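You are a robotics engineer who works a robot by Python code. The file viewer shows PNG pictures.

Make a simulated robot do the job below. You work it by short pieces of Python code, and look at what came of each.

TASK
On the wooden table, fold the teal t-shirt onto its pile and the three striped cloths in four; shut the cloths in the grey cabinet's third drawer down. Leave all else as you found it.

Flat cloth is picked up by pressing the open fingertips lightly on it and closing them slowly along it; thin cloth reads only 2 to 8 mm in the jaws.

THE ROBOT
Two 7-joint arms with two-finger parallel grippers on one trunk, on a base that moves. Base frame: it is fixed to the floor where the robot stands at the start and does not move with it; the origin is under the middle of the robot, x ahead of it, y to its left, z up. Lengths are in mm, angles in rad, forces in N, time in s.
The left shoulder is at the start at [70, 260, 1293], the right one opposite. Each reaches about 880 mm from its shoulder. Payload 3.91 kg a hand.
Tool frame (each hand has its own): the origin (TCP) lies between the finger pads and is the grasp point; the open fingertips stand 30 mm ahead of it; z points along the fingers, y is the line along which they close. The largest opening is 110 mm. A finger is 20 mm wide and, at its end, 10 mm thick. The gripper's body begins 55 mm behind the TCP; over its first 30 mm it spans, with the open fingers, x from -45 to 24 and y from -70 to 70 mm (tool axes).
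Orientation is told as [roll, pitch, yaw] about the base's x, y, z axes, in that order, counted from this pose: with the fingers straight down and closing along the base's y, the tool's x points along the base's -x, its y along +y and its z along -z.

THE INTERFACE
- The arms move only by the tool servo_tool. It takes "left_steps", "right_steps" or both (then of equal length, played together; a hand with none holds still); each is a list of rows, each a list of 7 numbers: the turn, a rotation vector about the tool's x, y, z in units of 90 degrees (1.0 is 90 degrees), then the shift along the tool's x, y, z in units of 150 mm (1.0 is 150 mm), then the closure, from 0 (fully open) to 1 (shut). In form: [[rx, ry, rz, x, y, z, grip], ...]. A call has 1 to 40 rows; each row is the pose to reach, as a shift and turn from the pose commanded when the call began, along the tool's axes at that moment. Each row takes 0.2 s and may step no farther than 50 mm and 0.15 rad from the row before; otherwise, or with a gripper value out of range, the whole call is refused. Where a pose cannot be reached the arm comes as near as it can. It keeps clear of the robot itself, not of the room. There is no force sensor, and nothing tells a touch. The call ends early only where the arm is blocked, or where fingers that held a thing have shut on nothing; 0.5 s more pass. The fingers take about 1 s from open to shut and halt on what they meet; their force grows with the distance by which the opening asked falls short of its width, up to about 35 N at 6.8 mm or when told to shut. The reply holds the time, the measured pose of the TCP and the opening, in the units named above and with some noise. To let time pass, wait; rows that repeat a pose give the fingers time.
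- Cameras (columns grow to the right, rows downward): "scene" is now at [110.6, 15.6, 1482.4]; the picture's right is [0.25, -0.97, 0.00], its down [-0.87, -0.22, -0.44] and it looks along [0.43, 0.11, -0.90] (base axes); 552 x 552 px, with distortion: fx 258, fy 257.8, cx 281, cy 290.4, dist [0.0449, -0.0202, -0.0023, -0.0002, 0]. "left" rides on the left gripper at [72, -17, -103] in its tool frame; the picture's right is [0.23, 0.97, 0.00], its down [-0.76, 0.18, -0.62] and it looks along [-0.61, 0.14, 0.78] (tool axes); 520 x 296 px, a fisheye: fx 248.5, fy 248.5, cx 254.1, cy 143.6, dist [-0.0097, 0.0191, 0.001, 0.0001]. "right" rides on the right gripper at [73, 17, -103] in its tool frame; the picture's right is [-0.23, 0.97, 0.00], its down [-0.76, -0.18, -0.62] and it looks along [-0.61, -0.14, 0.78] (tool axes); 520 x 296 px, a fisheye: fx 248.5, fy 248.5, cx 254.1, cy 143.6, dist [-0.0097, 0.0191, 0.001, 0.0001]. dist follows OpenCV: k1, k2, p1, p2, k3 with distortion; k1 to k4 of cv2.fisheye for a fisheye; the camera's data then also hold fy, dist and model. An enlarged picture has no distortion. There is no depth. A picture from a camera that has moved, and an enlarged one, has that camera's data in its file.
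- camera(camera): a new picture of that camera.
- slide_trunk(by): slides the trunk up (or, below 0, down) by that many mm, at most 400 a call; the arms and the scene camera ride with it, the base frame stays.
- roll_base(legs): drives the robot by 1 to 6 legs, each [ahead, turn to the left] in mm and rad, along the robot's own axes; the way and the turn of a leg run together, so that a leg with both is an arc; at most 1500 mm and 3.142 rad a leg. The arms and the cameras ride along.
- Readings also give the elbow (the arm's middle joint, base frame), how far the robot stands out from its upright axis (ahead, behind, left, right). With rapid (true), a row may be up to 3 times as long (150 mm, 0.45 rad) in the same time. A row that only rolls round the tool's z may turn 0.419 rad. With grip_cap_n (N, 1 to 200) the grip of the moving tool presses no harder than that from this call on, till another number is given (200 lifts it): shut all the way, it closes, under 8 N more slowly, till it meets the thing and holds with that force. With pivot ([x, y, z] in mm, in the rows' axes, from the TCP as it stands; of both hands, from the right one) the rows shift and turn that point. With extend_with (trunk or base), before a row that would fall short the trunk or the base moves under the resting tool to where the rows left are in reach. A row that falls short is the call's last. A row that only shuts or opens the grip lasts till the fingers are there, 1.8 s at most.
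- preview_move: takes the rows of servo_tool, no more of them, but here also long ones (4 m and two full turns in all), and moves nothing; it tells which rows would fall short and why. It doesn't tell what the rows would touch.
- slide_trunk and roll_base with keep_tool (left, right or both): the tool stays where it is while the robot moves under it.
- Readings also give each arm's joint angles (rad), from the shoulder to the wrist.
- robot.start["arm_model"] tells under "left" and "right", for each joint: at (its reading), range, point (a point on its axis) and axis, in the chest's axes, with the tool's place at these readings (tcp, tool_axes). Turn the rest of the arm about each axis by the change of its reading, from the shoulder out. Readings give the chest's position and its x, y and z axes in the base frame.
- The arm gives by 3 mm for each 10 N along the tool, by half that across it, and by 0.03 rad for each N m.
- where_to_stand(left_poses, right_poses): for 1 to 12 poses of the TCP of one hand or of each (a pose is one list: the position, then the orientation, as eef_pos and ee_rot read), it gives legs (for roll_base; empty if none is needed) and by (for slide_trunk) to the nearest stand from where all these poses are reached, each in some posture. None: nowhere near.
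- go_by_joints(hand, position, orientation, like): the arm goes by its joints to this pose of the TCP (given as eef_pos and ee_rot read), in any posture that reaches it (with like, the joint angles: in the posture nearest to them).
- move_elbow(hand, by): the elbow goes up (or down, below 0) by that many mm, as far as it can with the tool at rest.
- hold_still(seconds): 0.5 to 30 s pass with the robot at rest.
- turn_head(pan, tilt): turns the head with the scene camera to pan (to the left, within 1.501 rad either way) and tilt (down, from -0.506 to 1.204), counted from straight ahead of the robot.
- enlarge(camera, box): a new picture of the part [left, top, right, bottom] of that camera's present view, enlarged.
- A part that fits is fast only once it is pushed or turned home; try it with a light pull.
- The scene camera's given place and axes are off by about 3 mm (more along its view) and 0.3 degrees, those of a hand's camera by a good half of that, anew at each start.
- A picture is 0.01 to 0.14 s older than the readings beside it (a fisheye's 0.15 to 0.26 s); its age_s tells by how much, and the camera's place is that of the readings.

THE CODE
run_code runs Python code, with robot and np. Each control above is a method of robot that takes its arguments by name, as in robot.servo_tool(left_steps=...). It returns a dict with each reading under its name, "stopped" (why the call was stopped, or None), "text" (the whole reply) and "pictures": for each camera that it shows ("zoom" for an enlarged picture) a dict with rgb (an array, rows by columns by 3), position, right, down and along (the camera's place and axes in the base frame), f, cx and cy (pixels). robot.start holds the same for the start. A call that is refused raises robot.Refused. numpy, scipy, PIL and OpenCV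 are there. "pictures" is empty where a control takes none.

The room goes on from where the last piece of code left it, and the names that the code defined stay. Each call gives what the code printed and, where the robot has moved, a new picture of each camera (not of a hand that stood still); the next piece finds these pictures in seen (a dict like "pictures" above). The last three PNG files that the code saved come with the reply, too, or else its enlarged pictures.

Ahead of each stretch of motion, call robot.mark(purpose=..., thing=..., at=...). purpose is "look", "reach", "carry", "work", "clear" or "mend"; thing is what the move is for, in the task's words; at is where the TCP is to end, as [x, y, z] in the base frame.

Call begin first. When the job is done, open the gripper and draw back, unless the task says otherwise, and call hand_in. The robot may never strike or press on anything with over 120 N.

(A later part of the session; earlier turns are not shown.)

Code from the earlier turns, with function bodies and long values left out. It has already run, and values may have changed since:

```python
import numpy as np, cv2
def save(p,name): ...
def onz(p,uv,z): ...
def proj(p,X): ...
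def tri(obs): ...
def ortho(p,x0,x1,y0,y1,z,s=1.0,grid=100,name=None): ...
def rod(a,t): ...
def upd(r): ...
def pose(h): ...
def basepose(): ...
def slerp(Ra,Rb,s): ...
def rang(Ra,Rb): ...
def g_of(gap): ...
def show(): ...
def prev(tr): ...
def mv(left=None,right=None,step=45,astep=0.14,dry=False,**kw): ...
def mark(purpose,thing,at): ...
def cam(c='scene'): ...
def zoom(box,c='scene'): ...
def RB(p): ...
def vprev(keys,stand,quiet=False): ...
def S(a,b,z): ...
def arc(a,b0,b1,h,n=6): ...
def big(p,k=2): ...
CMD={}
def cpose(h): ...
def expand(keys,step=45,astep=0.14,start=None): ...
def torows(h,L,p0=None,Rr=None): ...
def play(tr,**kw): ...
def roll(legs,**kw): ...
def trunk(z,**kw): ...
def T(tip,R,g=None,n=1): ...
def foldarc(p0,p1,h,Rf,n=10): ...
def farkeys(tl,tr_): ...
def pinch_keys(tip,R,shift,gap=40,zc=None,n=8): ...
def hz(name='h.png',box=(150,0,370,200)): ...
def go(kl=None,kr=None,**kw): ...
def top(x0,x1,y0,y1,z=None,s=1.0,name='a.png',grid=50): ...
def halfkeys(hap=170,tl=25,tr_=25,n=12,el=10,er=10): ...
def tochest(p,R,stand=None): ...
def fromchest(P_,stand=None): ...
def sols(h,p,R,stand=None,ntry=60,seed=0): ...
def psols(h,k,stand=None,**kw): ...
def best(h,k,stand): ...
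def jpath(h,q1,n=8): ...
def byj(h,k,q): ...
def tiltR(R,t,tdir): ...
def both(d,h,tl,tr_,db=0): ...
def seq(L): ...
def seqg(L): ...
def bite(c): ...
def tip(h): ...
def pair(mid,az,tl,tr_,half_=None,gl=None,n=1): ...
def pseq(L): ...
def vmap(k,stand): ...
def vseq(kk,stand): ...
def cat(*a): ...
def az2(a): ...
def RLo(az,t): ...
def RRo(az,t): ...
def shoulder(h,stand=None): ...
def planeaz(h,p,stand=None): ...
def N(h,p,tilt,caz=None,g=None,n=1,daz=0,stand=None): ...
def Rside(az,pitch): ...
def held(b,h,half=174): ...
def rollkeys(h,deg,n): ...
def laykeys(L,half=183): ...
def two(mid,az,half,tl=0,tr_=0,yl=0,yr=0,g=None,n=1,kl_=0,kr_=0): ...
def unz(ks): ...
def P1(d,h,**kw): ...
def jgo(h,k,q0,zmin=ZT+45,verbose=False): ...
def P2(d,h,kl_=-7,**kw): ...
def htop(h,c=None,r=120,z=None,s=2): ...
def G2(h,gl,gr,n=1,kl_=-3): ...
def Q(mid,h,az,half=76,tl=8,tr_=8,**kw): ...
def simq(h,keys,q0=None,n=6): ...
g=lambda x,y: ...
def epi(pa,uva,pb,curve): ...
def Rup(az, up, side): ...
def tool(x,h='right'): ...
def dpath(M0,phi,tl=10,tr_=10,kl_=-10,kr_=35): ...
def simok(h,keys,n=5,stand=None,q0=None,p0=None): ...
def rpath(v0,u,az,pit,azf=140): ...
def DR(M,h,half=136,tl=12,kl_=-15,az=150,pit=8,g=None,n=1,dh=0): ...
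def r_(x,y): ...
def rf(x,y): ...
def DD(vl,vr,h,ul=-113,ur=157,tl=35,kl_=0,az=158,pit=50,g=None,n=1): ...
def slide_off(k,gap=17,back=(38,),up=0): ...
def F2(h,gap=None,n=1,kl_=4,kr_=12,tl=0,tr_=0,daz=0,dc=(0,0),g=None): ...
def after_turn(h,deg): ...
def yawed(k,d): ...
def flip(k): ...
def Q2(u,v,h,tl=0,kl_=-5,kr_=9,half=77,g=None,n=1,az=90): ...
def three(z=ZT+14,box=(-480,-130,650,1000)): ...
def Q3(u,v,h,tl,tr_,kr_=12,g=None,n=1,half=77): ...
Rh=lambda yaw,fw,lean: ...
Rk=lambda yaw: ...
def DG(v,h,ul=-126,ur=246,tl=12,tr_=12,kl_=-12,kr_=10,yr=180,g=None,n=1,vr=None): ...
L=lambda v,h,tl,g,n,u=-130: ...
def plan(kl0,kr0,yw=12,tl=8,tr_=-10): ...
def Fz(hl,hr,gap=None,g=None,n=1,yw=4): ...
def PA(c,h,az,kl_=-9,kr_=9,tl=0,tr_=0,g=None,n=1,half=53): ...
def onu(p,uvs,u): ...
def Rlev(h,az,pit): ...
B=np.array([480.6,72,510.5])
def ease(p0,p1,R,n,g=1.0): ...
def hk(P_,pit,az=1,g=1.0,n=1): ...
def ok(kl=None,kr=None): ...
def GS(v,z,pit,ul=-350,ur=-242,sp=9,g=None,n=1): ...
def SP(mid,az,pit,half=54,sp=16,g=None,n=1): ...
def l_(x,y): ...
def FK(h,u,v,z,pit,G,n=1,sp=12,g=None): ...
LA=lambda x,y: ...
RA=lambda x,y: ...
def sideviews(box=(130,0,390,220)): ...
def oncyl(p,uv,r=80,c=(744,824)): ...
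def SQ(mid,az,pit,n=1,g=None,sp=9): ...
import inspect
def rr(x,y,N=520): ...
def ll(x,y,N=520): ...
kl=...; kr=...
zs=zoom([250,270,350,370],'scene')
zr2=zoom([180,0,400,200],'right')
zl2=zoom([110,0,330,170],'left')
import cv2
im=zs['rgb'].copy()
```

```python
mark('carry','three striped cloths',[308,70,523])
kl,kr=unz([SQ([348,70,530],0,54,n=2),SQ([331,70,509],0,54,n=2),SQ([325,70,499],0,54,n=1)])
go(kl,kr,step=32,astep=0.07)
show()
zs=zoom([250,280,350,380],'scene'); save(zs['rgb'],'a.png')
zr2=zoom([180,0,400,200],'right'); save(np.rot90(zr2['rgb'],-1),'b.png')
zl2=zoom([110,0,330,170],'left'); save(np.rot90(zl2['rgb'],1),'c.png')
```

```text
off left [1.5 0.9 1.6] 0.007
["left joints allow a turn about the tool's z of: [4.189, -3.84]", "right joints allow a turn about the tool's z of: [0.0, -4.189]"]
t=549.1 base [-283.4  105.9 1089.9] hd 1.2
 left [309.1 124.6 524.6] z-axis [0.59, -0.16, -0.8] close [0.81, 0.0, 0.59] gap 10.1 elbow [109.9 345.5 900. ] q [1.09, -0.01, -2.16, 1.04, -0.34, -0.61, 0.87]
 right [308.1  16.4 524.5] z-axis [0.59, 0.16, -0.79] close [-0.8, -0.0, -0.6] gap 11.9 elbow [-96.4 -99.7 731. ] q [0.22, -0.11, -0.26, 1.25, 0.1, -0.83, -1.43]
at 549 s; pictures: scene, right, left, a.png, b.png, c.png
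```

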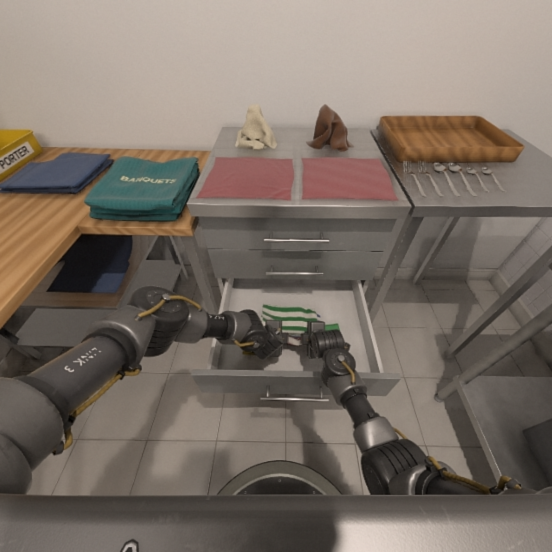

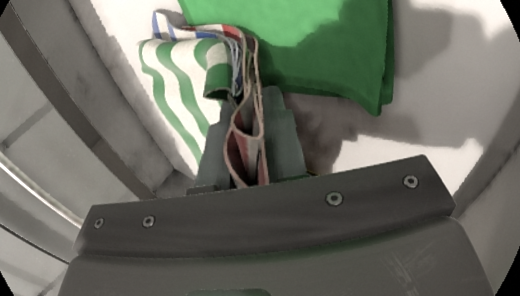

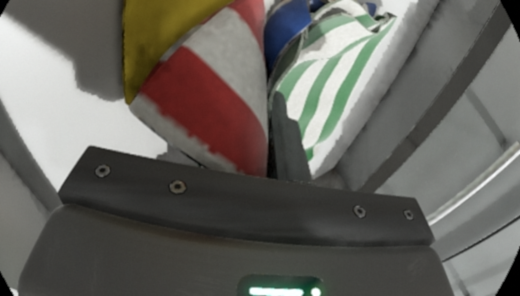

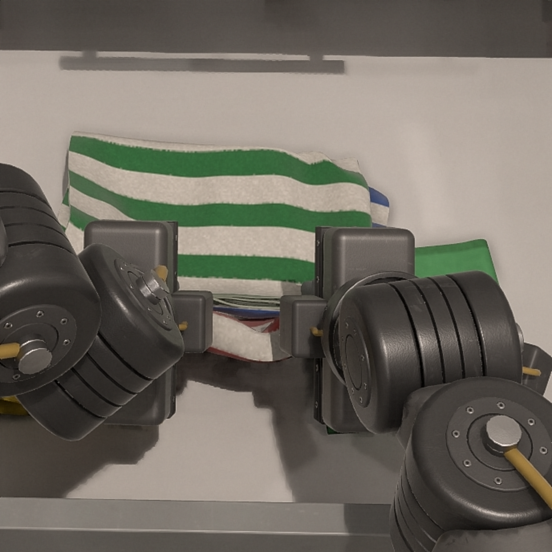

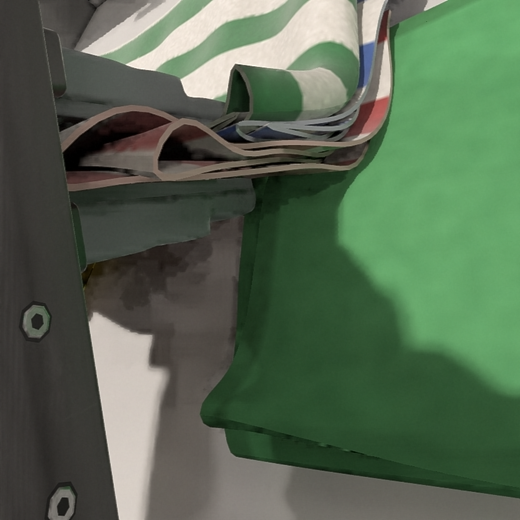

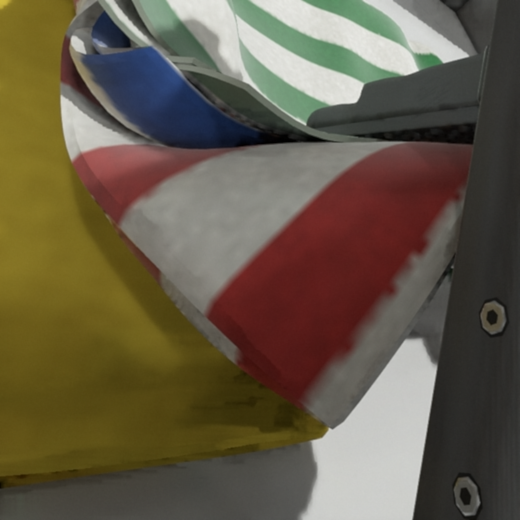

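```python
def relk(h,off,G,n):
    k=SQ([325,70,499],0,54)[0 if h=='left' else 1]; P,R=k[0],k[1]
    up=R[:,1]*np.sign(R[2,1]); s=1 if h=='left' else -1
    return (P+up*(G-10)/2+np.array([off[0],s*off[1],off[2]]),R,g_of(G),n)
seq=[((0,0,2),22,1),((0,0,3),36,1),((-3,2,5),46,2),((-20,12,13),46,2),((-40,28,23),46,2),((-63,46,56),46,3),((-78,62,110),46,2),((-85,90,190),46,3)]
kl=[relk('left',*s) for s in seq]; kr=[relk('right',*s) for s in seq]
print(ok(kl,kr))
mark('clear','three striped cloths',list(np.round(kr[-1][0])))
go(kl,kr,step=32,astep=0.07)
show()
zs=zoom([240,280,360,390],'scene'); save(zs['rgb'],'a.png')
```

```text
True
["left joints allow a turn about the tool's z of: [4.538, -1.745]", "right joints allow a turn about the tool's z of: [2.094, -4.189]"]
t=554.8 base [-282.6  105.9 1089.7] hd 1.1
 left [238.8 214.4 723.9] z-axis [0.58, -0.16, -0.8] close [0.81, 0.0, 0.59] gap 45.8 elbow [ 138.9  481.5 1033. ] q [1.44, 0.36, -1.95, 1.98, -0.97, -0.89, 1.37]
 right [237.8 -74.1 723.5] z-axis [0.58, 0.16, -0.8] close [-0.81, -0.0, -0.59] gap 45.5 elbow [  61.7 -364.1  926. ] q [0.99, 0.69, -1.3, 2.07, -1.18, -0.97, 0.97]
at 555 s; pictures: scene, right, left, a.png
```

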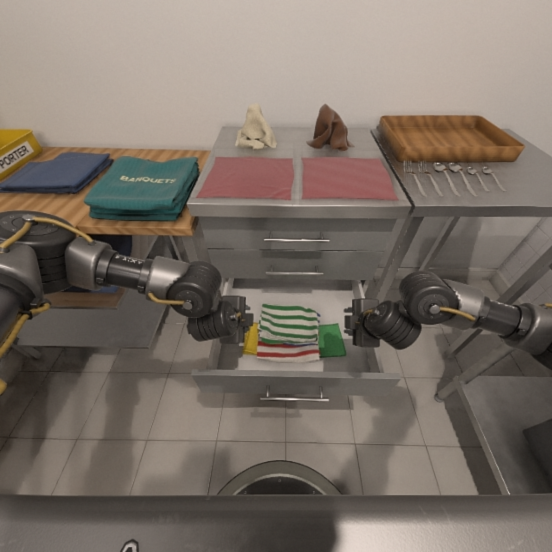

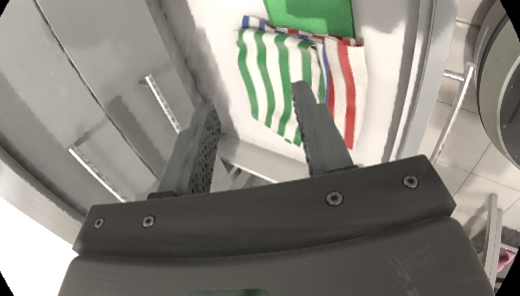

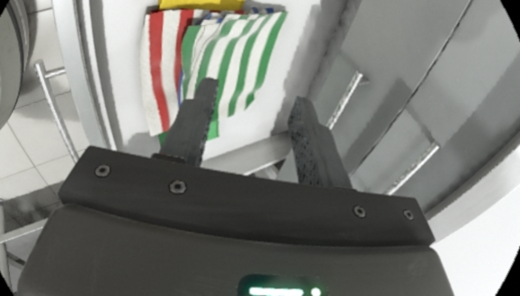

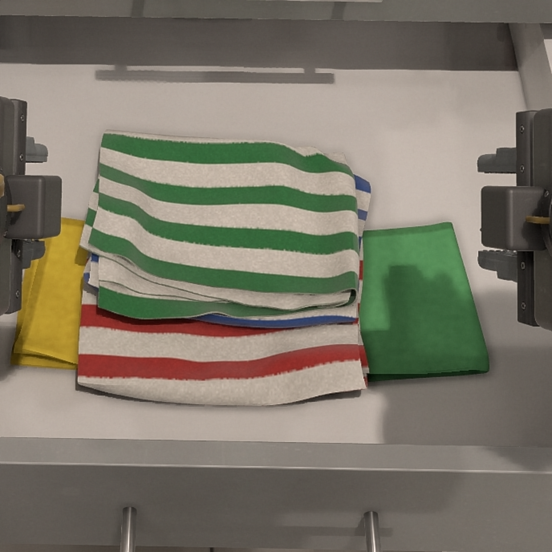

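```python
zr2=zoom([225,0,375,155],'right'); save(np.rot90(zr2['rgb'],-1),'b.png')
zl2=zoom([135,0,295,150],'left'); save(np.rot90(zl2['rgb'],1),'c.png')
o=ortho(zs,180,560,-160,300,490,s=2,grid=50,name='a.png')
print('yellow',np.round(onz(zs,[(61,217),(10,366)],480)))
print('green',np.round(onz(zs,[(452,221),(490,373)],480)))
```

```text
yellow [[401. 225. 480.]
 [266. 251. 480.]]
green [[ 404.  -97.  480.]
 [ 268. -109.  480.]]
at 555 s; pictures: b.png, c.png, a.png
```

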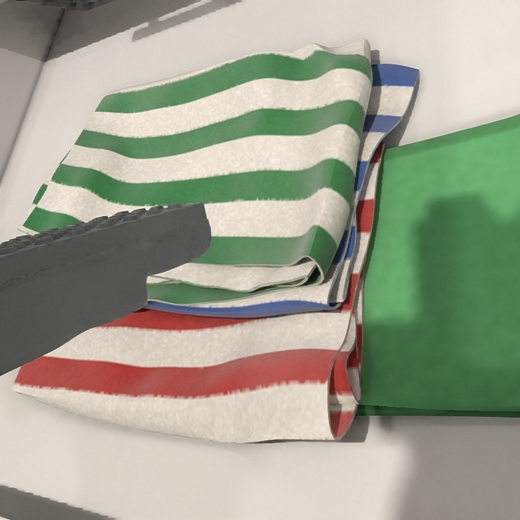

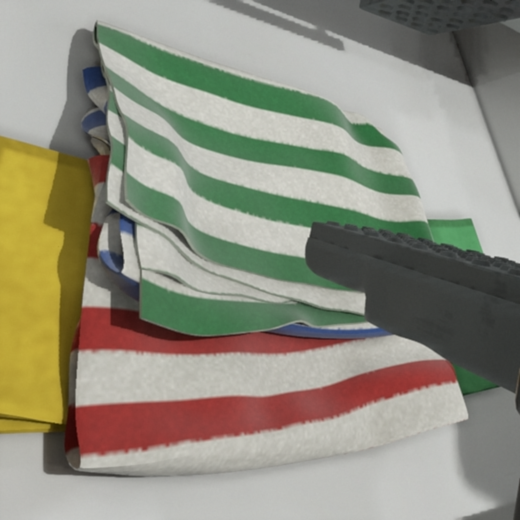

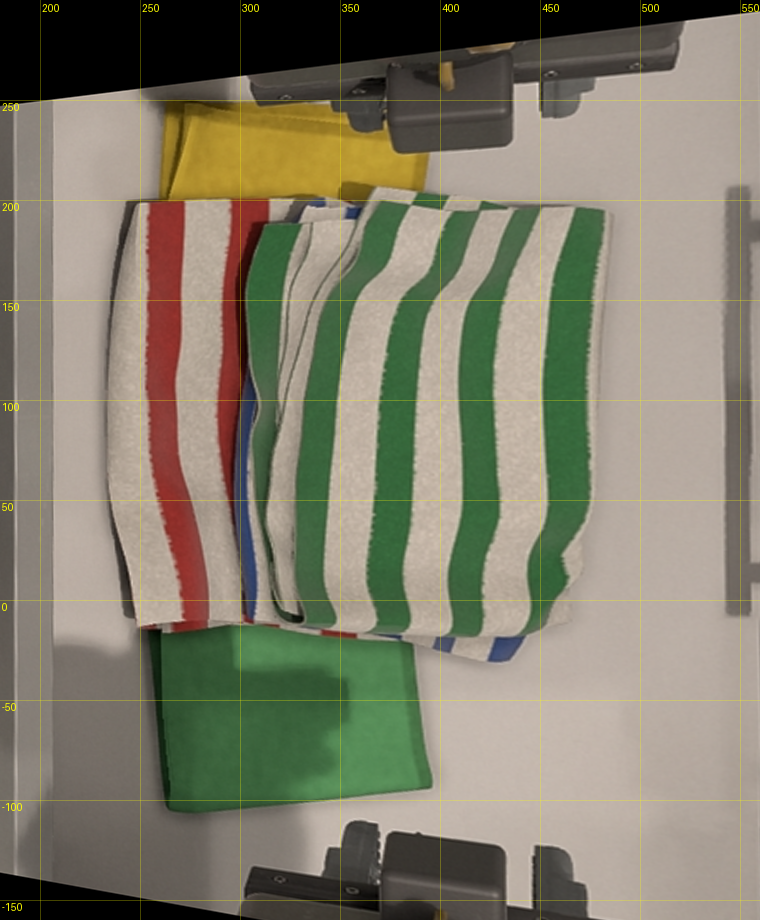

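```python
zs2=zoom([250,290,342,372],'scene'); save(cv2.resize(zs2['rgb'],None,fx=2,fy=2,interpolation=cv2.INTER_CUBIC),'a.png')
L={'far-left top':((103,131),(97,22),(105,92)),
   'front-left top':((89,236),(125,203),(26,226)),
   'front-left 2nd':((80,246),(107,206),(18,231)),
   'front-left bottom':((97,315),(140,318),None),
   'red front-left':((78,383),(80,468),(13,390)),
   'red front-right':((364,390),(467,420),(333,437)),
   'far right':((345,153),None,(366,38)),
   'blue far right':((369,180),None,(418,67)),
   'front right crease':((353,288),None,(313,256))}
for k,(s_,l_2,r_2) in L.items():
    obs=[(zs,s_)]
    if l_2: obs.append((zl2,ll(*l_2)))
    if r_2: obs.append((zr2,rr(*r_2)))
    print(k,tri(obs))
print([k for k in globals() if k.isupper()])
```

```text
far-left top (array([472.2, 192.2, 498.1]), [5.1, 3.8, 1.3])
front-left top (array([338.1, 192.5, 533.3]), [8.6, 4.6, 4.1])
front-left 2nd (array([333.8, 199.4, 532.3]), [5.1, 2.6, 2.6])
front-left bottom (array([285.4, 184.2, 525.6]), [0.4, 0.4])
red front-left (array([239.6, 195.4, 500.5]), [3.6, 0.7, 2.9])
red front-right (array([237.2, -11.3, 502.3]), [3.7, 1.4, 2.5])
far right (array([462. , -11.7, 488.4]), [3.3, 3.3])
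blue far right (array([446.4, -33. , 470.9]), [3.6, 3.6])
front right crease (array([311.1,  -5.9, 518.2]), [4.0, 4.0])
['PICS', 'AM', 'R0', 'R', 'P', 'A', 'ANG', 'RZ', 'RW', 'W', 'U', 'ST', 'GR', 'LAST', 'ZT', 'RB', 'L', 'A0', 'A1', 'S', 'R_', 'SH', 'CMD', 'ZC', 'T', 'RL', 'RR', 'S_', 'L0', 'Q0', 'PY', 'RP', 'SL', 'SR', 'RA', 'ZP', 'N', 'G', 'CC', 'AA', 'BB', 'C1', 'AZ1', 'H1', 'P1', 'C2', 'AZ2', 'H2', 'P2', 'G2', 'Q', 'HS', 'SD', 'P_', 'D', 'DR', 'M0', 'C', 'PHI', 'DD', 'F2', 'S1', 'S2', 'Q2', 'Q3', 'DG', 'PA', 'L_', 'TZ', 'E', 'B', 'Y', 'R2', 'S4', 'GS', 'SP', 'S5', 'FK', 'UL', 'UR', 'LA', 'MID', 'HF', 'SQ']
at 555 s; pictures: a.png
```

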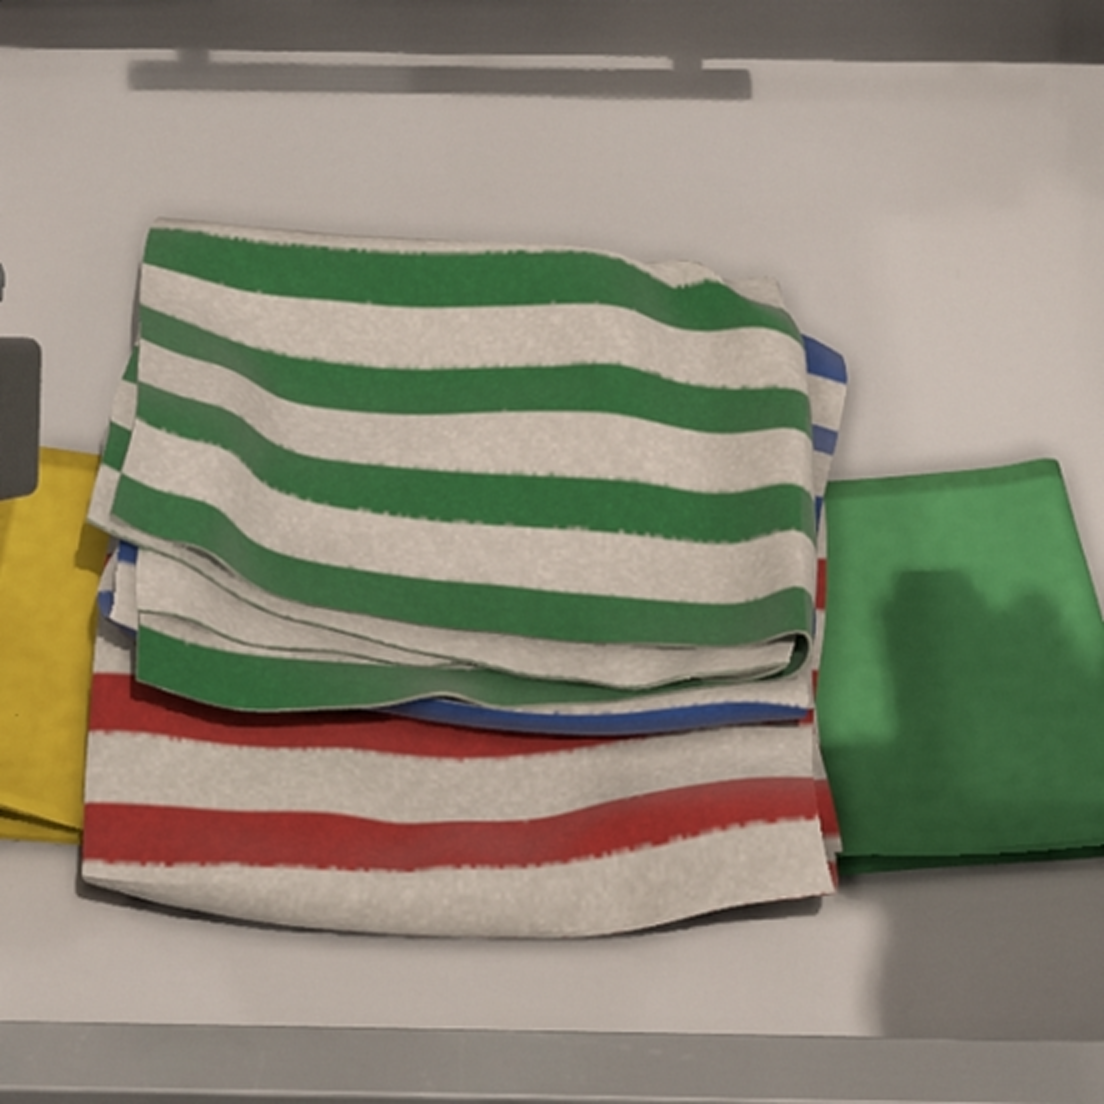

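```python
zl3=zoom([175,0,255,80],'left'); save(cv2.resize(np.rot90(zl3['rgb'],1),None,fx=1.8,fy=1.8,interpolation=cv2.INTER_CUBIC),'c.png')
zr3=zoom([262,90,342,170],'right'); save(cv2.resize(np.rot90(zr3['rgb'],-1),None,fx=1.8,fy=1.8,interpolation=cv2.INTER_CUBIC),'b.png')
```

```text
at 555 s; pictures: c.png, b.png
```

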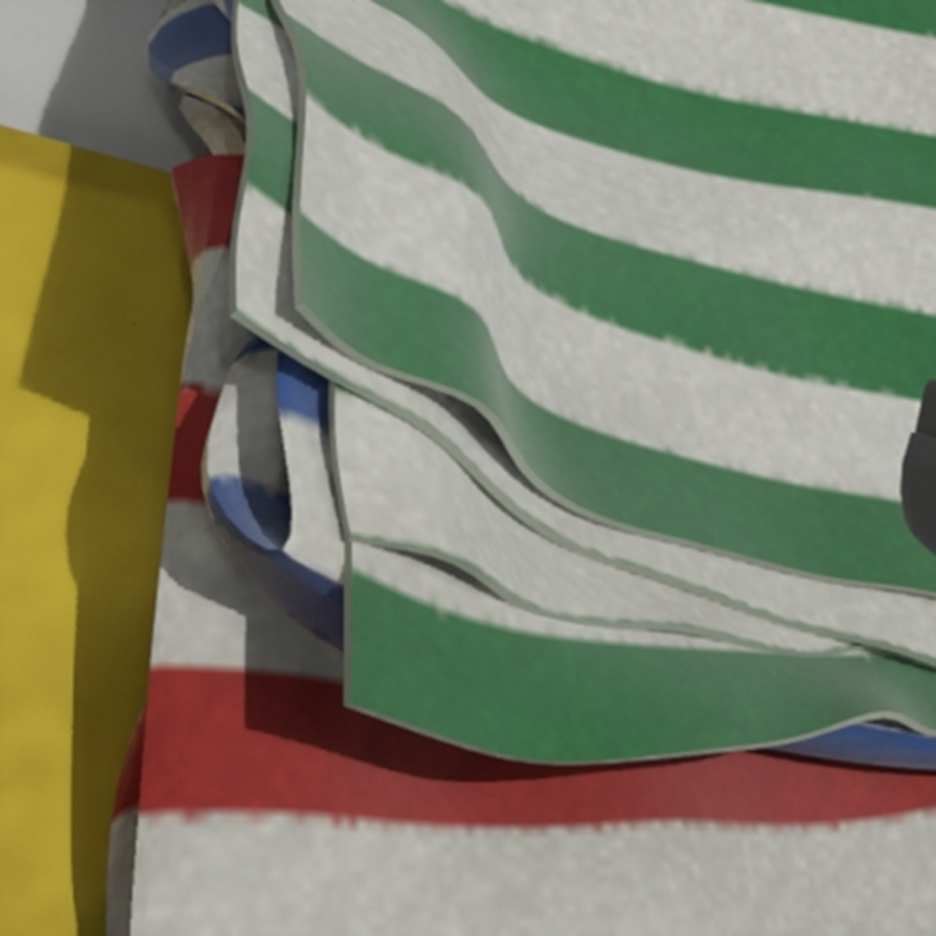

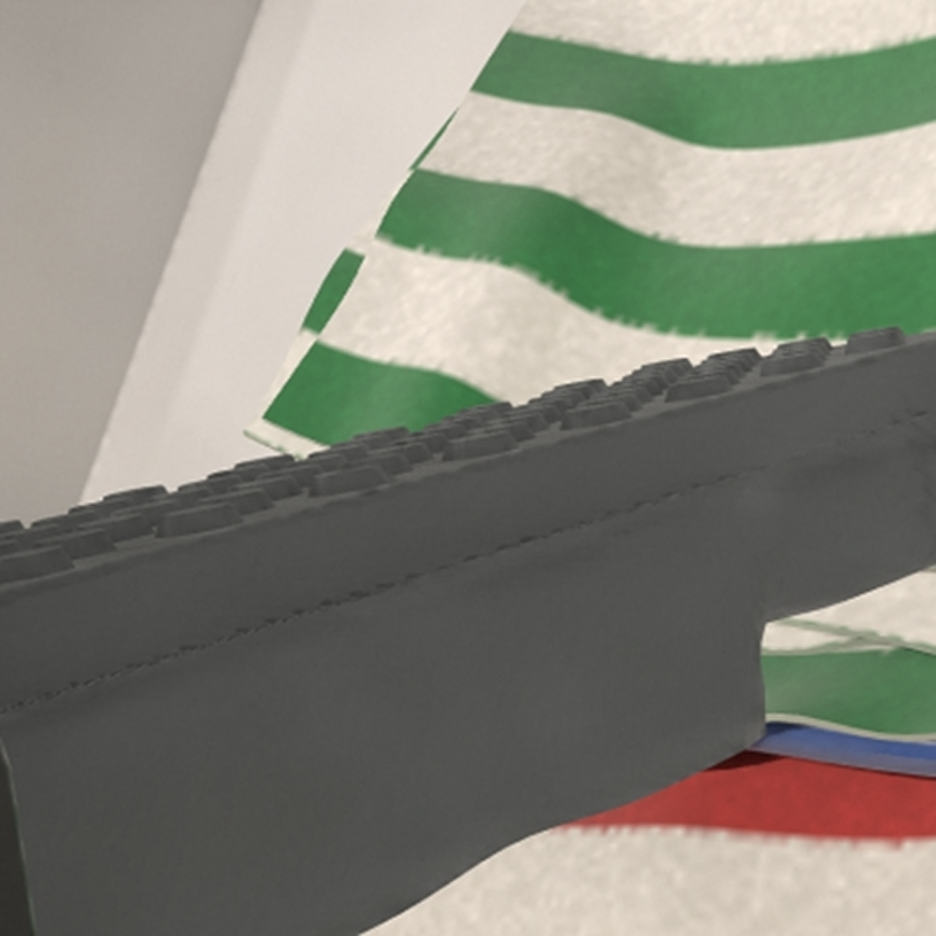

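```python
def LR(a,b): return tri([(zl3,ll(a[0]/1.8,a[1]/1.8)),(zr3,rr(b[0]/1.8,b[1]/1.8))])
for k,a,b in [('L2 corner',(233,316),(243,432)),('L1 corner',(297,307),(262,418)),('L1 g1 far',(300,213),(316,341)),('L1 g2 near',(305,92),(377,238)),('L2 g near',(246,183),(302,328)),('L2 g far',(248,90),(346,249)),('L4 bump',(885,716),(790,719))]:
    print(k,LR(a,b))
print('far-left',tri([(zl2,ll(97,22)),(zr2,rr(105,92))]))
for z in (515,520,525):
    print(z,np.round(onz(zl3,[ll(x/1.8,y/1.8) for x,y in [(346,705),(350,538),(332,385),(205,470),(280,400),(560,763)]],z)).tolist())
# scene camera offset against the hand cameras
print(tri([(zs2,(88/2,519/2)),(zl3,ll(233/1.8,316/1.8))]),tri([(zs2,(136/2,680/2)),(zl3,ll(346/1.8,705/1.8))]),tri([(zs2,(139/2,610/2)),(zl3,ll(350/1.8,538/1.8))]),tri([(zs2,(99/2,594/2)),(zl3,ll(210/1.8,478/1.8))]))
```

```text
L2 corner (array([333. , 199.2, 531.6]), [0.0, 0.0])
L1 corner (array([334.1, 192.5, 533.6]), [0.1, 0.1])
L1 g1 far (array([350.7, 190.3, 529.5]), [0.3, 0.3])
L1 g2 near (array([372.9, 187.9, 525.7]), [0.4, 0.4])
L2 g near (array([354.4, 196.6, 528.7]), [0.3, 0.3])
L2 g far (array([371.4, 195.2, 525.9]), [0.2, 0.2])
L4 bump (array([294.3,  93.7, 502.8]), [0.8, 0.8])
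far-left (array([469.3, 190.7, 497.6]), [1.0, 1.0])
515 [[290.0, 179.0, 515.0], [313.0, 178.0, 515.0], [335.0, 180.0, 515.0], [321.0, 196.0, 515.0], [332.0, 187.0, 515.0], [283.0, 153.0, 515.0]]
520 [[288.0, 182.0, 520.0], [310.0, 181.0, 520.0], [332.0, 182.0, 520.0], [318.0, 198.0, 520.0], [329.0, 189.0, 520.0], [281.0, 155.0, 520.0]]
525 [[286.0, 184.0, 525.0], [308.0, 183.0, 525.0], [329.0, 185.0, 525.0], [315.0, 200.0, 525.0], [326.0, 191.0, 525.0], [279.0, 158.0, 525.0]]
(array([333.9, 200.3, 536.4]), [3.4, 3.4]) (array([287.4, 184.1, 528. ]), [2.5, 2.5]) (array([308. , 184.4, 530.6]), [2.9, 2.9]) (array([318.8, 197.1, 522. ]), [2.5, 2.5])
at 555 s; pictures: none, as the robot has not moved
```

```python
RT=Rlev('left',-90,45); UPT=RT[:,1]*np.sign(RT[2,1]); print(RT.round(2),UPT.round(2))
def LT(p,G,n=1,g=None,R=None):
    R=RT if R is None else R; up=R[:,1]*np.sign(R[2,1])
    return T(np.array(p,float)+up*G/2,R,g_of(G) if g is None else g,n)
P0,R0_=cpose('left')[:2]
k_end=LT([345,218,535],26,3)
k_mid=(np.array([325,232,625.]),slerp(R0_,RT,0.85),g_of(30),6)
allk=[k_mid,k_end,LT([345,203,519],26),LT([345,187,518],26),LT([345,187,525],2),LT([325,187,545],2),LT([307,184,530],2)]
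print(ok(allk,None))
mark('reach','green striped cloth',list(np.round(k_end[0])))
go([k_mid,k_end],None,step=32,astep=0.13)
show()
zl3=zoom([190,20,330,160],'left'); save(cv2.resize(np.rot90(zl3['rgb'],1),None,fx=1.6,fy=1.6,interpolation=cv2.INTER_CUBIC),'c.png')
zs2=zoom([225,290,317,372],'scene'); save(zs2['rgb'],'a.png')
```

```text
[[ 1.  -0.   0. ]
 [-0.  -0.7 -0.7]
 [ 0.   0.7 -0.7]] [-0.  -0.7  0.7]
False
["left joints allow a turn about the tool's z of: [2.967, -3.84]"]
t=557.9 base [-283.   105.8 1090. ] hd 1.1
 left [345.5 230.7 565.6] z-axis [-0.0, -0.71, -0.71] close [-0.0, -0.71, 0.71] gap 26.9 elbow [107.7 397.9 898. ] q [1.09, 0.13, -2.26, 0.43, -0.03, 0.92, -0.48]
 right [237.8 -73.9 723.6] z-axis [0.58, 0.15, -0.8] close [-0.81, -0.0, -0.59] gap 45.5 elbow [  62.9 -363.3  927. ] q [0.99, 0.68, -1.3, 2.06, -1.18, -0.97, 0.97]
at 558 s; pictures: scene, left, c.png, a.png
```

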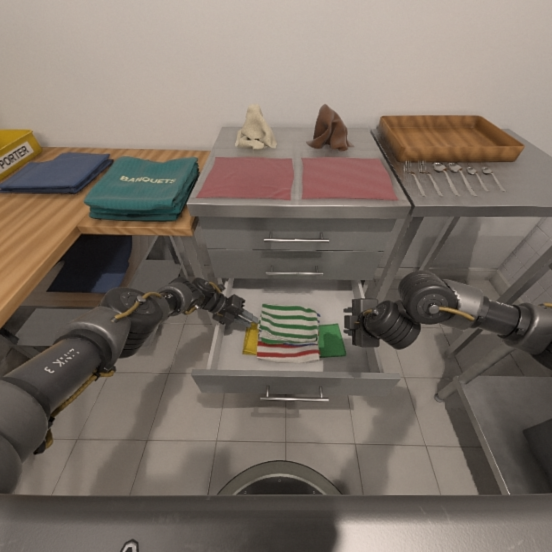

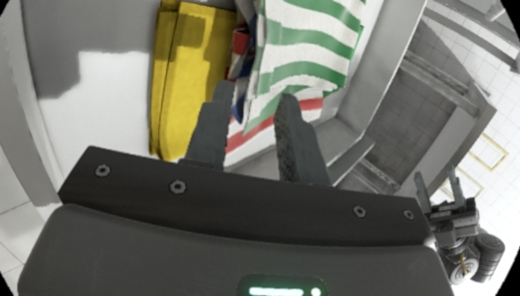

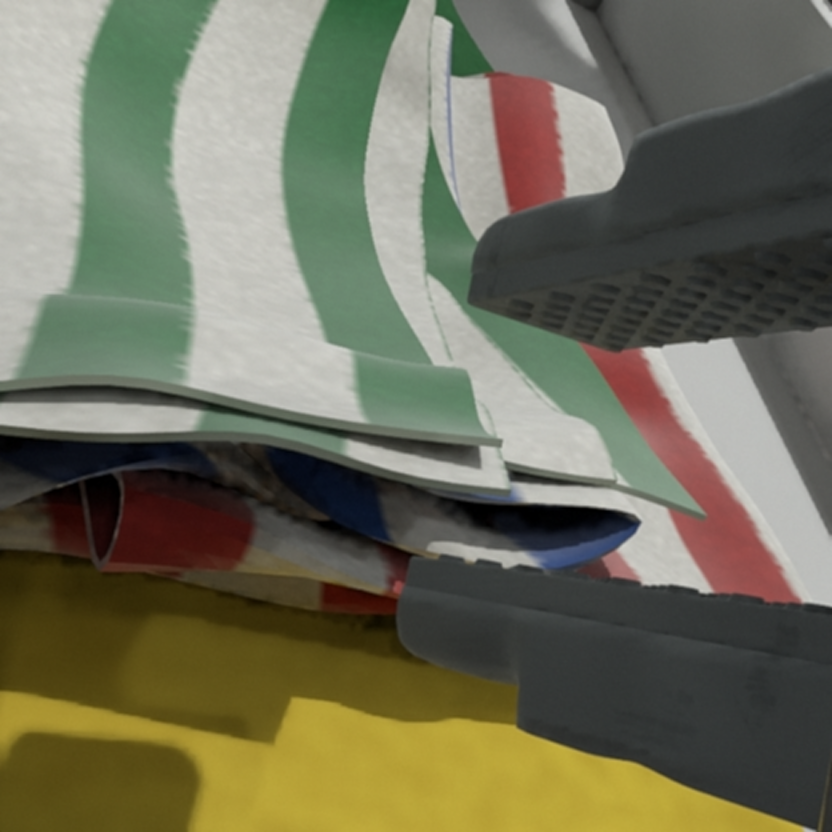

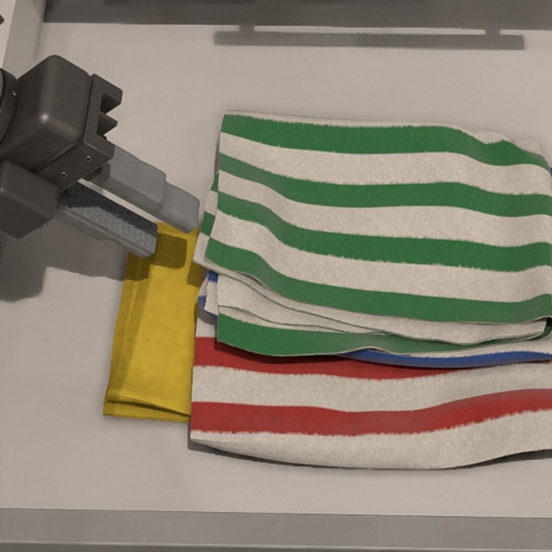

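```python
za=zoom([205,0,305,100],'left'); save(cv2.resize(np.rot90(za['rgb'],1),None,fx=1.6,fy=1.6,interpolation=cv2.INTER_CUBIC),'b.png')
ks=[LT([345,203,519],26),LT([345,187,518],26),LT([345,187,525],2),LT([325,187,545],2),LT([307,184,530],2)]
tr=expand({'left':ks},45,0.14)
print(robot.preview_move(left_steps=torows('left',tr['left']))['text'][:900])
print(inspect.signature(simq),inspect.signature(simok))
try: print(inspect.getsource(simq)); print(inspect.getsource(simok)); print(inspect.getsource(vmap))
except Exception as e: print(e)
for h in ('left','right'): print([j['range'] for j in robot.start['arm_model'][h]['joints']] if 'joints' in robot.start['arm_model'][h] else robot.start['arm_model'][h].keys())
```

```text
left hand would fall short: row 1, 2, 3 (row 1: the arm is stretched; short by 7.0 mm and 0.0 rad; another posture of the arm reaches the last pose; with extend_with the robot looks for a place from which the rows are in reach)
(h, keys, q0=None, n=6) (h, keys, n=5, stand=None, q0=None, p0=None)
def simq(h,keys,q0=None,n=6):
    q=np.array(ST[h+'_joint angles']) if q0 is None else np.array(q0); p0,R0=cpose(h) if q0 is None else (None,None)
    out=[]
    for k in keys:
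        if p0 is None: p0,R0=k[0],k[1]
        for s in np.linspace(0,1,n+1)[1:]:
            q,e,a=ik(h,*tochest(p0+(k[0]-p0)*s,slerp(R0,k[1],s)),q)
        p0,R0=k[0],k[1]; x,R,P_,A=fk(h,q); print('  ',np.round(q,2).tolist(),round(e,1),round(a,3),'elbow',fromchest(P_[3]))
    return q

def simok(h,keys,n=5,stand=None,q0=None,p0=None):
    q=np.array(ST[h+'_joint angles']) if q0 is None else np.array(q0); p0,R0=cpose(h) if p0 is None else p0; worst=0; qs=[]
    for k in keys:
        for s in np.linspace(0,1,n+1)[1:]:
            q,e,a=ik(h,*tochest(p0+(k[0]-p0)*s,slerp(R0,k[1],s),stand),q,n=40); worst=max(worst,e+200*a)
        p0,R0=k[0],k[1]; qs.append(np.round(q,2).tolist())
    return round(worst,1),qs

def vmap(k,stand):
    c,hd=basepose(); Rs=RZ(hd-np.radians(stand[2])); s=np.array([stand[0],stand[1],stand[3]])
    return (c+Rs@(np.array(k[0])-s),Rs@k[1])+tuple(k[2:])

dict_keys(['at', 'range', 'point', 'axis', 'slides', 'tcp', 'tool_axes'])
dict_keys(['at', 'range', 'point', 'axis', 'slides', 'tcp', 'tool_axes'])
at 558 s; pictures: scene, b.png
```

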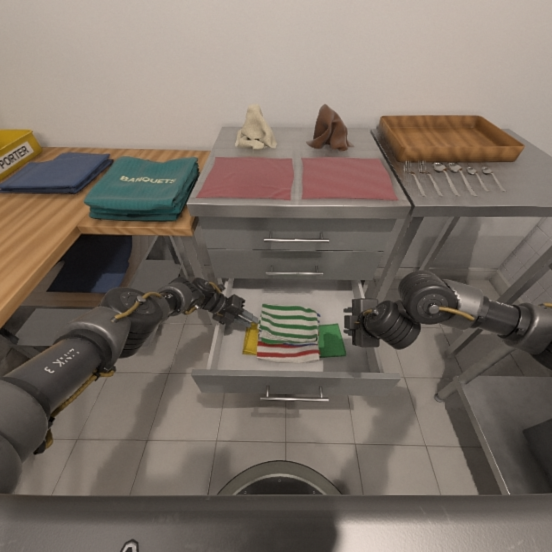

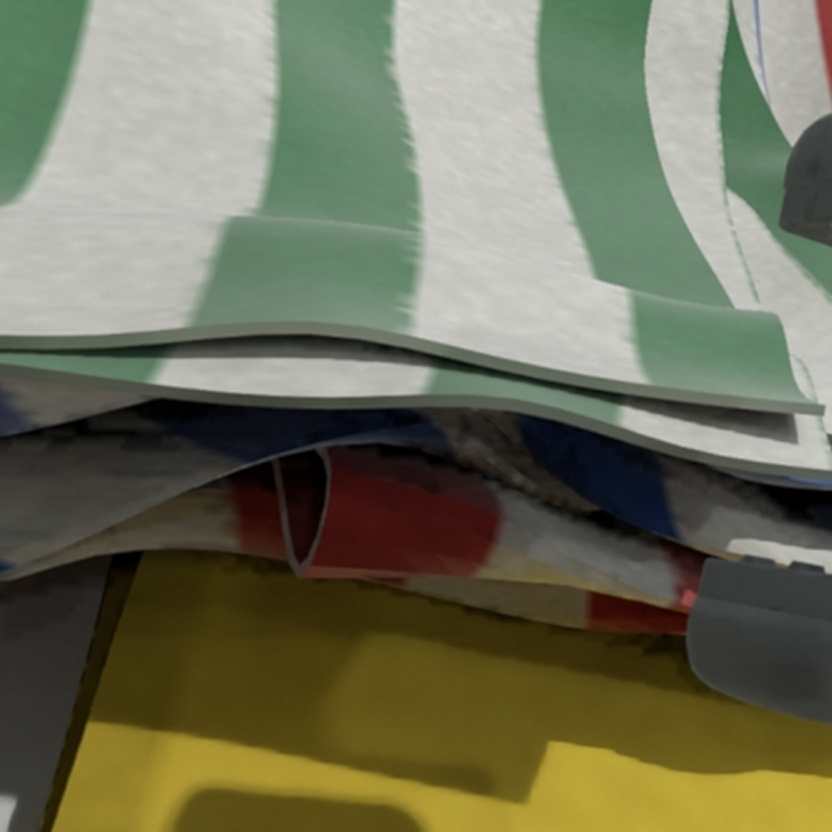

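```python
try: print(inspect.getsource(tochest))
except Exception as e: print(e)
c,hd=basepose(); print(c,np.degrees(hd))
for tz in (960,930,900):
    st=(c[0],c[1],np.degrees(hd),tz)
    a=vseq([[cpose('left')[:2]+(None,1)]+ks],st)[0]
    print(tz,'L',simok('left',a))
    b=vseq([[cpose('right')[:2]+(None,1),hk(430,35),hk(380,35),hk(190,35),hk(-5,35)]],st)[0]
    print(tz,'R',simok('right',b))
print(np.round(robot.start['arm_model']['right']['range'],2).tolist())
```

```text
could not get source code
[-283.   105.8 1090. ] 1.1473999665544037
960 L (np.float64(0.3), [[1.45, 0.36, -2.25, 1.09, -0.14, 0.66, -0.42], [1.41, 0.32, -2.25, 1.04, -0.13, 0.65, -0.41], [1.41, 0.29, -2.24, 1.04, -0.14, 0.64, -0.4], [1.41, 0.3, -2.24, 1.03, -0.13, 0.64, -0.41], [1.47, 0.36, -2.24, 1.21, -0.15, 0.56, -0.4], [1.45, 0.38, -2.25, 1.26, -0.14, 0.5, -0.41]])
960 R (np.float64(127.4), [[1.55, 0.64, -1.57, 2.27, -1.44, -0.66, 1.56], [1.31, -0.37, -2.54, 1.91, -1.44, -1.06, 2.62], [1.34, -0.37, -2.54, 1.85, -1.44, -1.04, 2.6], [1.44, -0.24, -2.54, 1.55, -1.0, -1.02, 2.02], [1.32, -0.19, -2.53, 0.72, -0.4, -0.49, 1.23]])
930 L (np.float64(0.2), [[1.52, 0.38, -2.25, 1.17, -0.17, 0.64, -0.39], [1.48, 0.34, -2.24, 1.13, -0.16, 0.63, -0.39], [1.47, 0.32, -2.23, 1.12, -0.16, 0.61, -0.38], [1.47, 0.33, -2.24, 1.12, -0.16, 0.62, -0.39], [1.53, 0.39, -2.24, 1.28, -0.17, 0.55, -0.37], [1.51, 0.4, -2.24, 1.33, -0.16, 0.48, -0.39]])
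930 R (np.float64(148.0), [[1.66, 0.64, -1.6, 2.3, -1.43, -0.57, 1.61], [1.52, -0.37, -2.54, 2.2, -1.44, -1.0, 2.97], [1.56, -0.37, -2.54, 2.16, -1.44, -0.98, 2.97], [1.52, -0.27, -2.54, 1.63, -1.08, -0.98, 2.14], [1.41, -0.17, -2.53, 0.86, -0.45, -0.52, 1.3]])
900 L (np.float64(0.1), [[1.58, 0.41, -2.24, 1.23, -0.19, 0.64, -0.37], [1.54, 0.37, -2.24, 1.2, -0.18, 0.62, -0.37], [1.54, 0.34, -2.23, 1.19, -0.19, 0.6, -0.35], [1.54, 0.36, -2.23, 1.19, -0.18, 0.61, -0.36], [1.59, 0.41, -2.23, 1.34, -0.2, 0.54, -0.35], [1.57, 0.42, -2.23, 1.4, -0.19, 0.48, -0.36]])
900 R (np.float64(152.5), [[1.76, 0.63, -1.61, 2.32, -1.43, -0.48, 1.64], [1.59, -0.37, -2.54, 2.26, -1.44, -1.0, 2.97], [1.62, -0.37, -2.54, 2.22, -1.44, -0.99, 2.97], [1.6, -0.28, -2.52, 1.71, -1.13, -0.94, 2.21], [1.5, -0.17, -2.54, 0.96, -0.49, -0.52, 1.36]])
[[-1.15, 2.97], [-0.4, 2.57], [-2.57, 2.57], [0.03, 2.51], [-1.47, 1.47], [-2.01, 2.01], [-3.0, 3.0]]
at 558 s; pictures: none, as the robot has not moved
```

```python
def hk2(P_,pit,sp,h='right',dv=0,g=1.0,n=1,side=None):
    Rb=Rlev(h if side is None else side,sp,0)
    R=rod(np.array([0,1.,0]),np.radians(pit))@Rb
    return T(B+[-P_,dv,0]+16*R[:,2],R,g,n)
res=[]
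for tz in (1020,980,940):
    st=(c[0],c[1],np.degrees(hd),tz)
    for pit in (35,45,52):
        for sp in (0,15,30):
            b=vseq([[cpose('right')[:2]+(None,1),(np.array([90,20,660.]),hk2(0,pit,sp)[1],None,1),hk2(415,pit,sp,dv=-40),hk2(380,pit,sp,dv=-40),hk2(190,pit,sp,dv=-40),hk2(-5,pit,sp,dv=-40)]],st)[0]
            w,qs=simok('right',b,n=4)
            print(tz,pit,sp,w,qs[2],qs[-1])
```

```text
1020 35 0 118.1 [1.15, -0.37, -2.54, 1.66, -1.44, -1.05, 2.52] [1.13, -0.17, -2.54, 0.46, -0.27, -0.41, 1.1]
1020 35 15 47.8 [0.98, 0.07, -2.41, 1.94, -0.99, -1.84, 1.8] [1.07, 0.04, -2.16, 0.59, 0.07, -0.29, 0.58]
1020 35 30 3.0 [-0.53, -0.24, 0.12, 1.95, -0.68, -0.49, -1.49] [0.85, -0.13, 0.77, 0.17, -0.36, -0.35, -2.27]
1020 45 0 71.4 [1.23, -0.37, -2.54, 1.83, -1.44, -0.95, 2.61] [1.12, -0.22, -2.54, 0.3, -0.38, -0.13, 1.1]
1020 45 15 49.6 [0.93, 0.14, -2.18, 1.98, -1.44, -1.67, 2.05] [1.08, 0.04, -1.9, 0.53, -0.18, -0.16, 0.44]
1020 45 30 2.4 [-0.42, 0.17, -0.34, 2.02, -0.29, -0.66, -1.09] [0.9, -0.14, 0.78, 0.18, -0.21, -0.5, -2.23]
1020 52 0 86.6 [1.37, -0.37, -2.54, 2.11, -1.44, -0.9, 2.97] [1.16, -0.22, -2.54, 0.29, -0.45, 0.02, 1.1]
1020 52 15 20.6 [1.13, -0.06, -2.45, 2.02, -1.38, -1.44, 2.38] [1.09, -0.06, -1.82, 0.3, -0.34, 0.01, 0.38]
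1020 52 30 7.2 [-0.2, 0.45, -0.72, 2.05, -0.11, -0.78, -0.73] [1.04, -0.06, -2.18, 0.12, -0.01, 0.45, 0.73]
980 35 0 133.8 [1.46, -0.37, -2.54, 2.12, -1.44, -0.92, 2.97] [1.29, -0.12, -2.54, 0.75, -0.34, -0.52, 1.2]
980 35 15 123.1 [1.32, -0.37, -2.54, 1.97, -1.44, -1.17, 2.62] [1.17, 0.14, -2.1, 0.84, 0.02, -0.4, 0.55]
980 35 30 213.5 [1.07, 0.03, -2.54, 2.06, -1.35, -1.96, 2.26] [1.2, 0.11, -2.5, 0.68, 0.35, -0.11, 0.85]
980 45 0 90.6 [1.45, -0.37, -2.54, 2.16, -1.44, -0.91, 2.97] [1.32, -0.14, -2.54, 0.67, -0.43, -0.26, 1.22]
980 45 15 104.0 [1.46, -0.37, -2.54, 2.22, -1.44, -1.09, 2.97] [1.29, 0.07, -2.3, 0.79, -0.15, -0.22, 0.87]
980 45 30 5.1 [-0.14, 0.54, -0.93, 2.16, 0.21, -0.77, -0.88] [0.9, 0.12, -0.84, 0.58, -0.48, -0.12, -0.52]
980 52 0 65.1 [1.44, -0.37, -2.54, 2.19, -1.44, -0.9, 2.97] [1.31, -0.18, -2.54, 0.54, -0.49, -0.05, 1.18]
980 52 15 79.7 [1.44, -0.37, -2.54, 2.25, -1.44, -1.09, 2.97] [1.34, -0.01, -2.52, 0.71, -0.16, -0.02, 1.12]
980 52 30 4.3 [0.39, 0.7, -1.58, 2.18, 0.42, -0.91, -0.46] [1.08, 0.12, -1.46, 0.49, -0.42, 0.12, 0.08]
940 35 0 129.8 [1.54, -0.37, -2.54, 2.2, -1.44, -0.92, 2.97] [1.41, -0.09, -2.53, 0.92, -0.4, -0.56, 1.27]
940 35 15 132.5 [1.56, -0.37, -2.54, 2.27, -1.44, -1.11, 2.97] [1.25, 0.21, -2.06, 1.01, -0.05, -0.48, 0.54]
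940 35 30 32.2 [-0.4, 0.34, -0.59, 2.24, 0.05, -0.67, -1.2] [0.73, 0.13, -0.53, 0.87, -0.44, -0.29, -0.82]
940 45 0 77.2 [1.47, -0.37, -2.54, 2.14, -1.44, -0.92, 2.79] [1.45, -0.11, -2.54, 0.85, -0.47, -0.3, 1.29]
940 45 15 85.6 [1.54, -0.37, -2.54, 2.3, -1.44, -1.1, 2.97] [1.45, 0.05, -2.52, 0.96, -0.13, -0.25, 1.11]
940 45 30 46.5 [-0.44, -0.22, 0.13, 2.28, -1.01, -0.91, -0.95] [0.73, -0.07, 0.06, 0.78, -0.57, -0.67, -1.25]
940 52 0 57.1 [1.51, -0.37, -2.54, 2.27, -1.44, -0.91, 2.97] [1.45, -0.14, -2.54, 0.75, -0.52, -0.1, 1.26]
940 52 15 54.8 [1.52, -0.37, -2.54, 2.33, -1.44, -1.1, 2.97] [1.47, 0.02, -2.53, 0.88, -0.19, -0.06, 1.17]
940 52 30 31.8 [0.31, 0.7, -1.41, 2.3, 0.3, -1.02, -0.48] [1.1, 0.21, -1.37, 0.72, -0.51, -0.02, 0.09]
at 558 s; pictures: none, as the robot has not moved
```

```python
for tz in (980,940):
    st=(c[0],c[1],np.degrees(hd),tz)
    pre=[cpose('left')[:2]+(None,1),LT([307,184,530],2),LT([300,215,570],30)]
    for pit in (35,45,52):
        for sp in (0,-15,-30):
            kk=pre+[(np.array([200,190,700.]),slerp(RT,hk2(0,pit,sp,'left')[1],0.5),None,1),(np.array([70,130,650.]),hk2(0,pit,sp,'left')[1],None,1)]+[hk2(P_,pit,sp,'left',dv=40) for P_ in (415,380,190,-5)]
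            w,qs=simok('left',vseq([kk],st)[0],n=4)
            print(tz,pit,sp,w,qs[5],qs[-1])
# right arm, elbow-down posture
for tz in (980,940,900):
    st=(c[0],c[1],np.degrees(hd),tz)
    for pit,sp in ((35,0),(35,15),(45,0),(45,15)):
        b=vseq([[hk2(415,pit,sp,dv=-20),hk2(380,pit,sp,dv=-20),hk2(190,pit,sp,dv=-20),hk2(-5,pit,sp,dv=-20)]],st)[0]
        w,qs=simok('right',b,n=4,q0=[-0.4,-0.1,-0.25,2.1,0.0,-0.8,-1.4],p0=b[0][:2])
        print('R',tz,pit,sp,w,qs[0],qs[-1])
```

```text
980 35 0 39.5 [0.95, -0.03, -2.29, 1.91, -0.01, -1.93, 0.72] [1.0, -0.31, -1.67, 0.18, -0.08, -0.47, 0.12]
980 35 -15 0.9 [0.73, 0.1, -1.85, 1.93, -1.43, -1.89, 1.63] [1.2, -0.19, -2.54, 0.54, -0.06, -0.29, 1.03]
980 35 -30 0.4 [0.21, 0.42, -1.58, 2.0, 0.86, -0.68, -1.08] [0.95, -0.07, -1.3, 0.39, -0.12, 0.07, -0.26]
980 45 0 79.8 [1.26, -0.37, -2.43, 1.83, -1.44, -1.01, 2.49] [1.1, -0.37, -2.54, 0.07, -0.49, -0.02, 1.05]
980 45 -15 69.2 [1.25, -0.37, -2.53, 1.94, -1.44, -1.27, 2.59] [1.22, -0.23, -2.54, 0.43, -0.18, -0.04, 1.1]
980 45 -30 98.3 [1.18, -0.25, -2.54, 2.03, -1.44, -1.62, 2.53] [1.08, -0.18, -2.34, 0.18, 0.06, 0.27, 0.86]
980 52 0 50.1 [1.3, -0.37, -2.38, 1.88, -1.44, -0.91, 2.49] [1.2, -0.37, -2.54, 0.24, -0.54, 0.05, 1.11]
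980 52 -15 48.7 [1.28, -0.37, -2.48, 2.01, -1.44, -1.19, 2.62] [1.16, -0.29, -2.54, 0.19, -0.26, 0.22, 1.09]
980 52 -30 8.2 [0.29, 0.47, -1.43, 2.08, 0.36, -1.0, -0.59] [1.09, -0.21, -2.39, 0.1, -0.01, 0.42, 0.96]
940 35 0 156.5 [1.48, -0.37, -2.54, 2.13, -1.44, -1.07, 2.97] [1.29, -0.32, -2.54, 0.56, -0.47, -0.4, 1.23]
940 35 -15 0.3 [1.21, -0.11, -2.54, 2.12, 0.01, -1.82, 0.99] [1.27, -0.06, -2.23, 0.78, -0.12, -0.41, 0.77]
940 35 -30 2.2 [-0.46, -0.01, -0.51, 2.14, -0.04, -0.72, -1.49] [0.75, -0.14, -0.26, 0.67, -0.37, -0.36, -1.2]
940 45 0 83.8 [1.4, -0.37, -2.37, 1.97, -1.44, -0.92, 2.54] [1.28, -0.36, -2.54, 0.37, -0.55, -0.1, 1.18]
940 45 -15 73.9 [1.37, -0.37, -2.47, 2.07, -1.44, -1.21, 2.63] [1.38, -0.18, -2.54, 0.7, -0.21, -0.14, 1.18]
940 45 -30 82.2 [1.26, -0.16, -2.41, 2.16, -1.31, -1.59, 2.3] [1.3, -0.05, -2.43, 0.65, 0.07, 0.04, 0.98]
940 52 0 54.2 [1.43, -0.37, -2.32, 2.01, -1.44, -0.83, 2.54] [1.29, -0.37, -2.52, 0.31, -0.6, 0.06, 1.13]
940 52 -15 75.8 [1.46, -0.37, -2.54, 2.25, -1.44, -1.23, 2.97] [1.37, -0.21, -2.54, 0.58, -0.27, 0.07, 1.2]
940 52 -30 69.6 [1.35, -0.33, -2.54, 2.19, -1.44, -1.47, 2.72] [1.31, -0.09, -2.47, 0.55, 0.02, 0.21, 1.09]
R 980 35 0 0.2 [-0.63, -0.37, -0.47, 2.02, 0.52, -0.37, -2.15] [0.67, -0.34, -0.06, 0.67, 0.38, -0.36, -1.74]
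R 980 35 15 0.1 [-0.6, -0.18, -0.38, 2.09, 0.17, -0.56, -1.82] [0.62, -0.2, -0.06, 0.8, -0.04, -0.46, -1.56]
R 980 45 0 0.2 [-0.53, -0.37, -0.57, 2.06, 0.82, -0.59, -2.31] [0.76, -0.34, -0.04, 0.6, 0.42, -0.54, -1.75]
R 980 45 15 0.2 [-0.56, -0.25, -0.37, 2.15, 0.26, -0.83, -1.9] [0.69, -0.25, 0.06, 0.76, -0.01, -0.66, -1.64]
R 940 35 0 0.2 [-0.63, -0.37, -0.57, 2.14, 0.65, -0.44, -2.26] [0.63, -0.34, -0.1, 0.87, 0.43, -0.51, -1.79]
R 940 35 15 0.2 [-0.62, -0.23, -0.41, 2.21, 0.21, -0.67, -1.91] [0.59, -0.23, -0.02, 0.98, -0.02, -0.61, -1.61]
R 940 45 0 0.2 [-0.49, -0.37, -0.69, 2.18, 1.06, -0.64, -2.49] [0.72, -0.36, -0.07, 0.79, 0.49, -0.69, -1.83]
R 940 45 15 0.3 [-0.59, -0.36, -0.38, 2.26, 0.34, -0.93, -2.09] [0.67, -0.31, 0.15, 0.93, 0.07, -0.8, -1.79]
R 900 35 0 0.2 [-0.6, -0.37, -0.7, 2.25, 0.84, -0.5, -2.42] [0.63, -0.35, -0.15, 1.0, 0.49, -0.64, -1.84]
R 900 35 15 0.2 [-0.65, -0.32, -0.42, 2.33, 0.25, -0.78, -2.05] [0.58, -0.3, 0.06, 1.11, 0.01, -0.74, -1.73]
R 900 45 0 4.2 [-0.38, -0.37, -0.84, 2.29, 1.4, -0.65, -2.74] [0.72, -0.36, -0.12, 0.92, 0.57, -0.82, -1.89]
R 900 45 15 0.2 [-0.52, -0.37, -0.55, 2.38, 0.79, -1.02, -2.44] [0.67, -0.34, 0.14, 1.05, 0.12, -0.92, -1.83]
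at 558 s; pictures: none, as the robot has not moved
```

```python
mark('reach','green striped cloth',[345,231,566])
r=robot.slide_trunk(by=-115,keep_tool='both'); upd(r); CMD.clear(); print(r['stopped']); show()
ks=[LT([345,203,519],26),LT([345,187,518],26),LT([345,187,525],2),LT([325,187,545],2),LT([307,184,530],2)]
print(ok(ks,None))
zl3=zoom([190,20,330,160],'left'); save(cv2.resize(np.rot90(zl3['rgb'],1),None,fx=1.6,fy=1.6,interpolation=cv2.INTER_CUBIC),'c.png')
for k,a in [('L2 corner',(333,199.2,531.6)),('L1 corner',(334.1,192.5,533.6))]:
    x,y=proj(zl3,[a])[0]; print(k,np.round([y*1.6,(519-x)*1.6]))
```

```text
None
t=560.3 base [-282.9  105.8  976.8] hd 1.1
 left [346.3 230.7 566.2] z-axis [0.0, -0.7, -0.71] close [0.0, -0.71, 0.7] gap 26.9 elbow [137.2 477.7 902. ] q [1.42, 0.34, -2.25, 1.04, -0.14, 0.67, -0.43]
 right [237.7 -73.6 723.9] z-axis [0.58, 0.16, -0.8] close [-0.81, -0.0, -0.59] gap 45.5 elbow [ 115.7 -347.9  943. ] q [1.46, 0.64, -1.51, 2.26, -1.46, -0.7, 1.51]
True
L2 corner [550. 496.]
L1 corner [539. 448.]
at 560 s; pictures: scene, c.png
```

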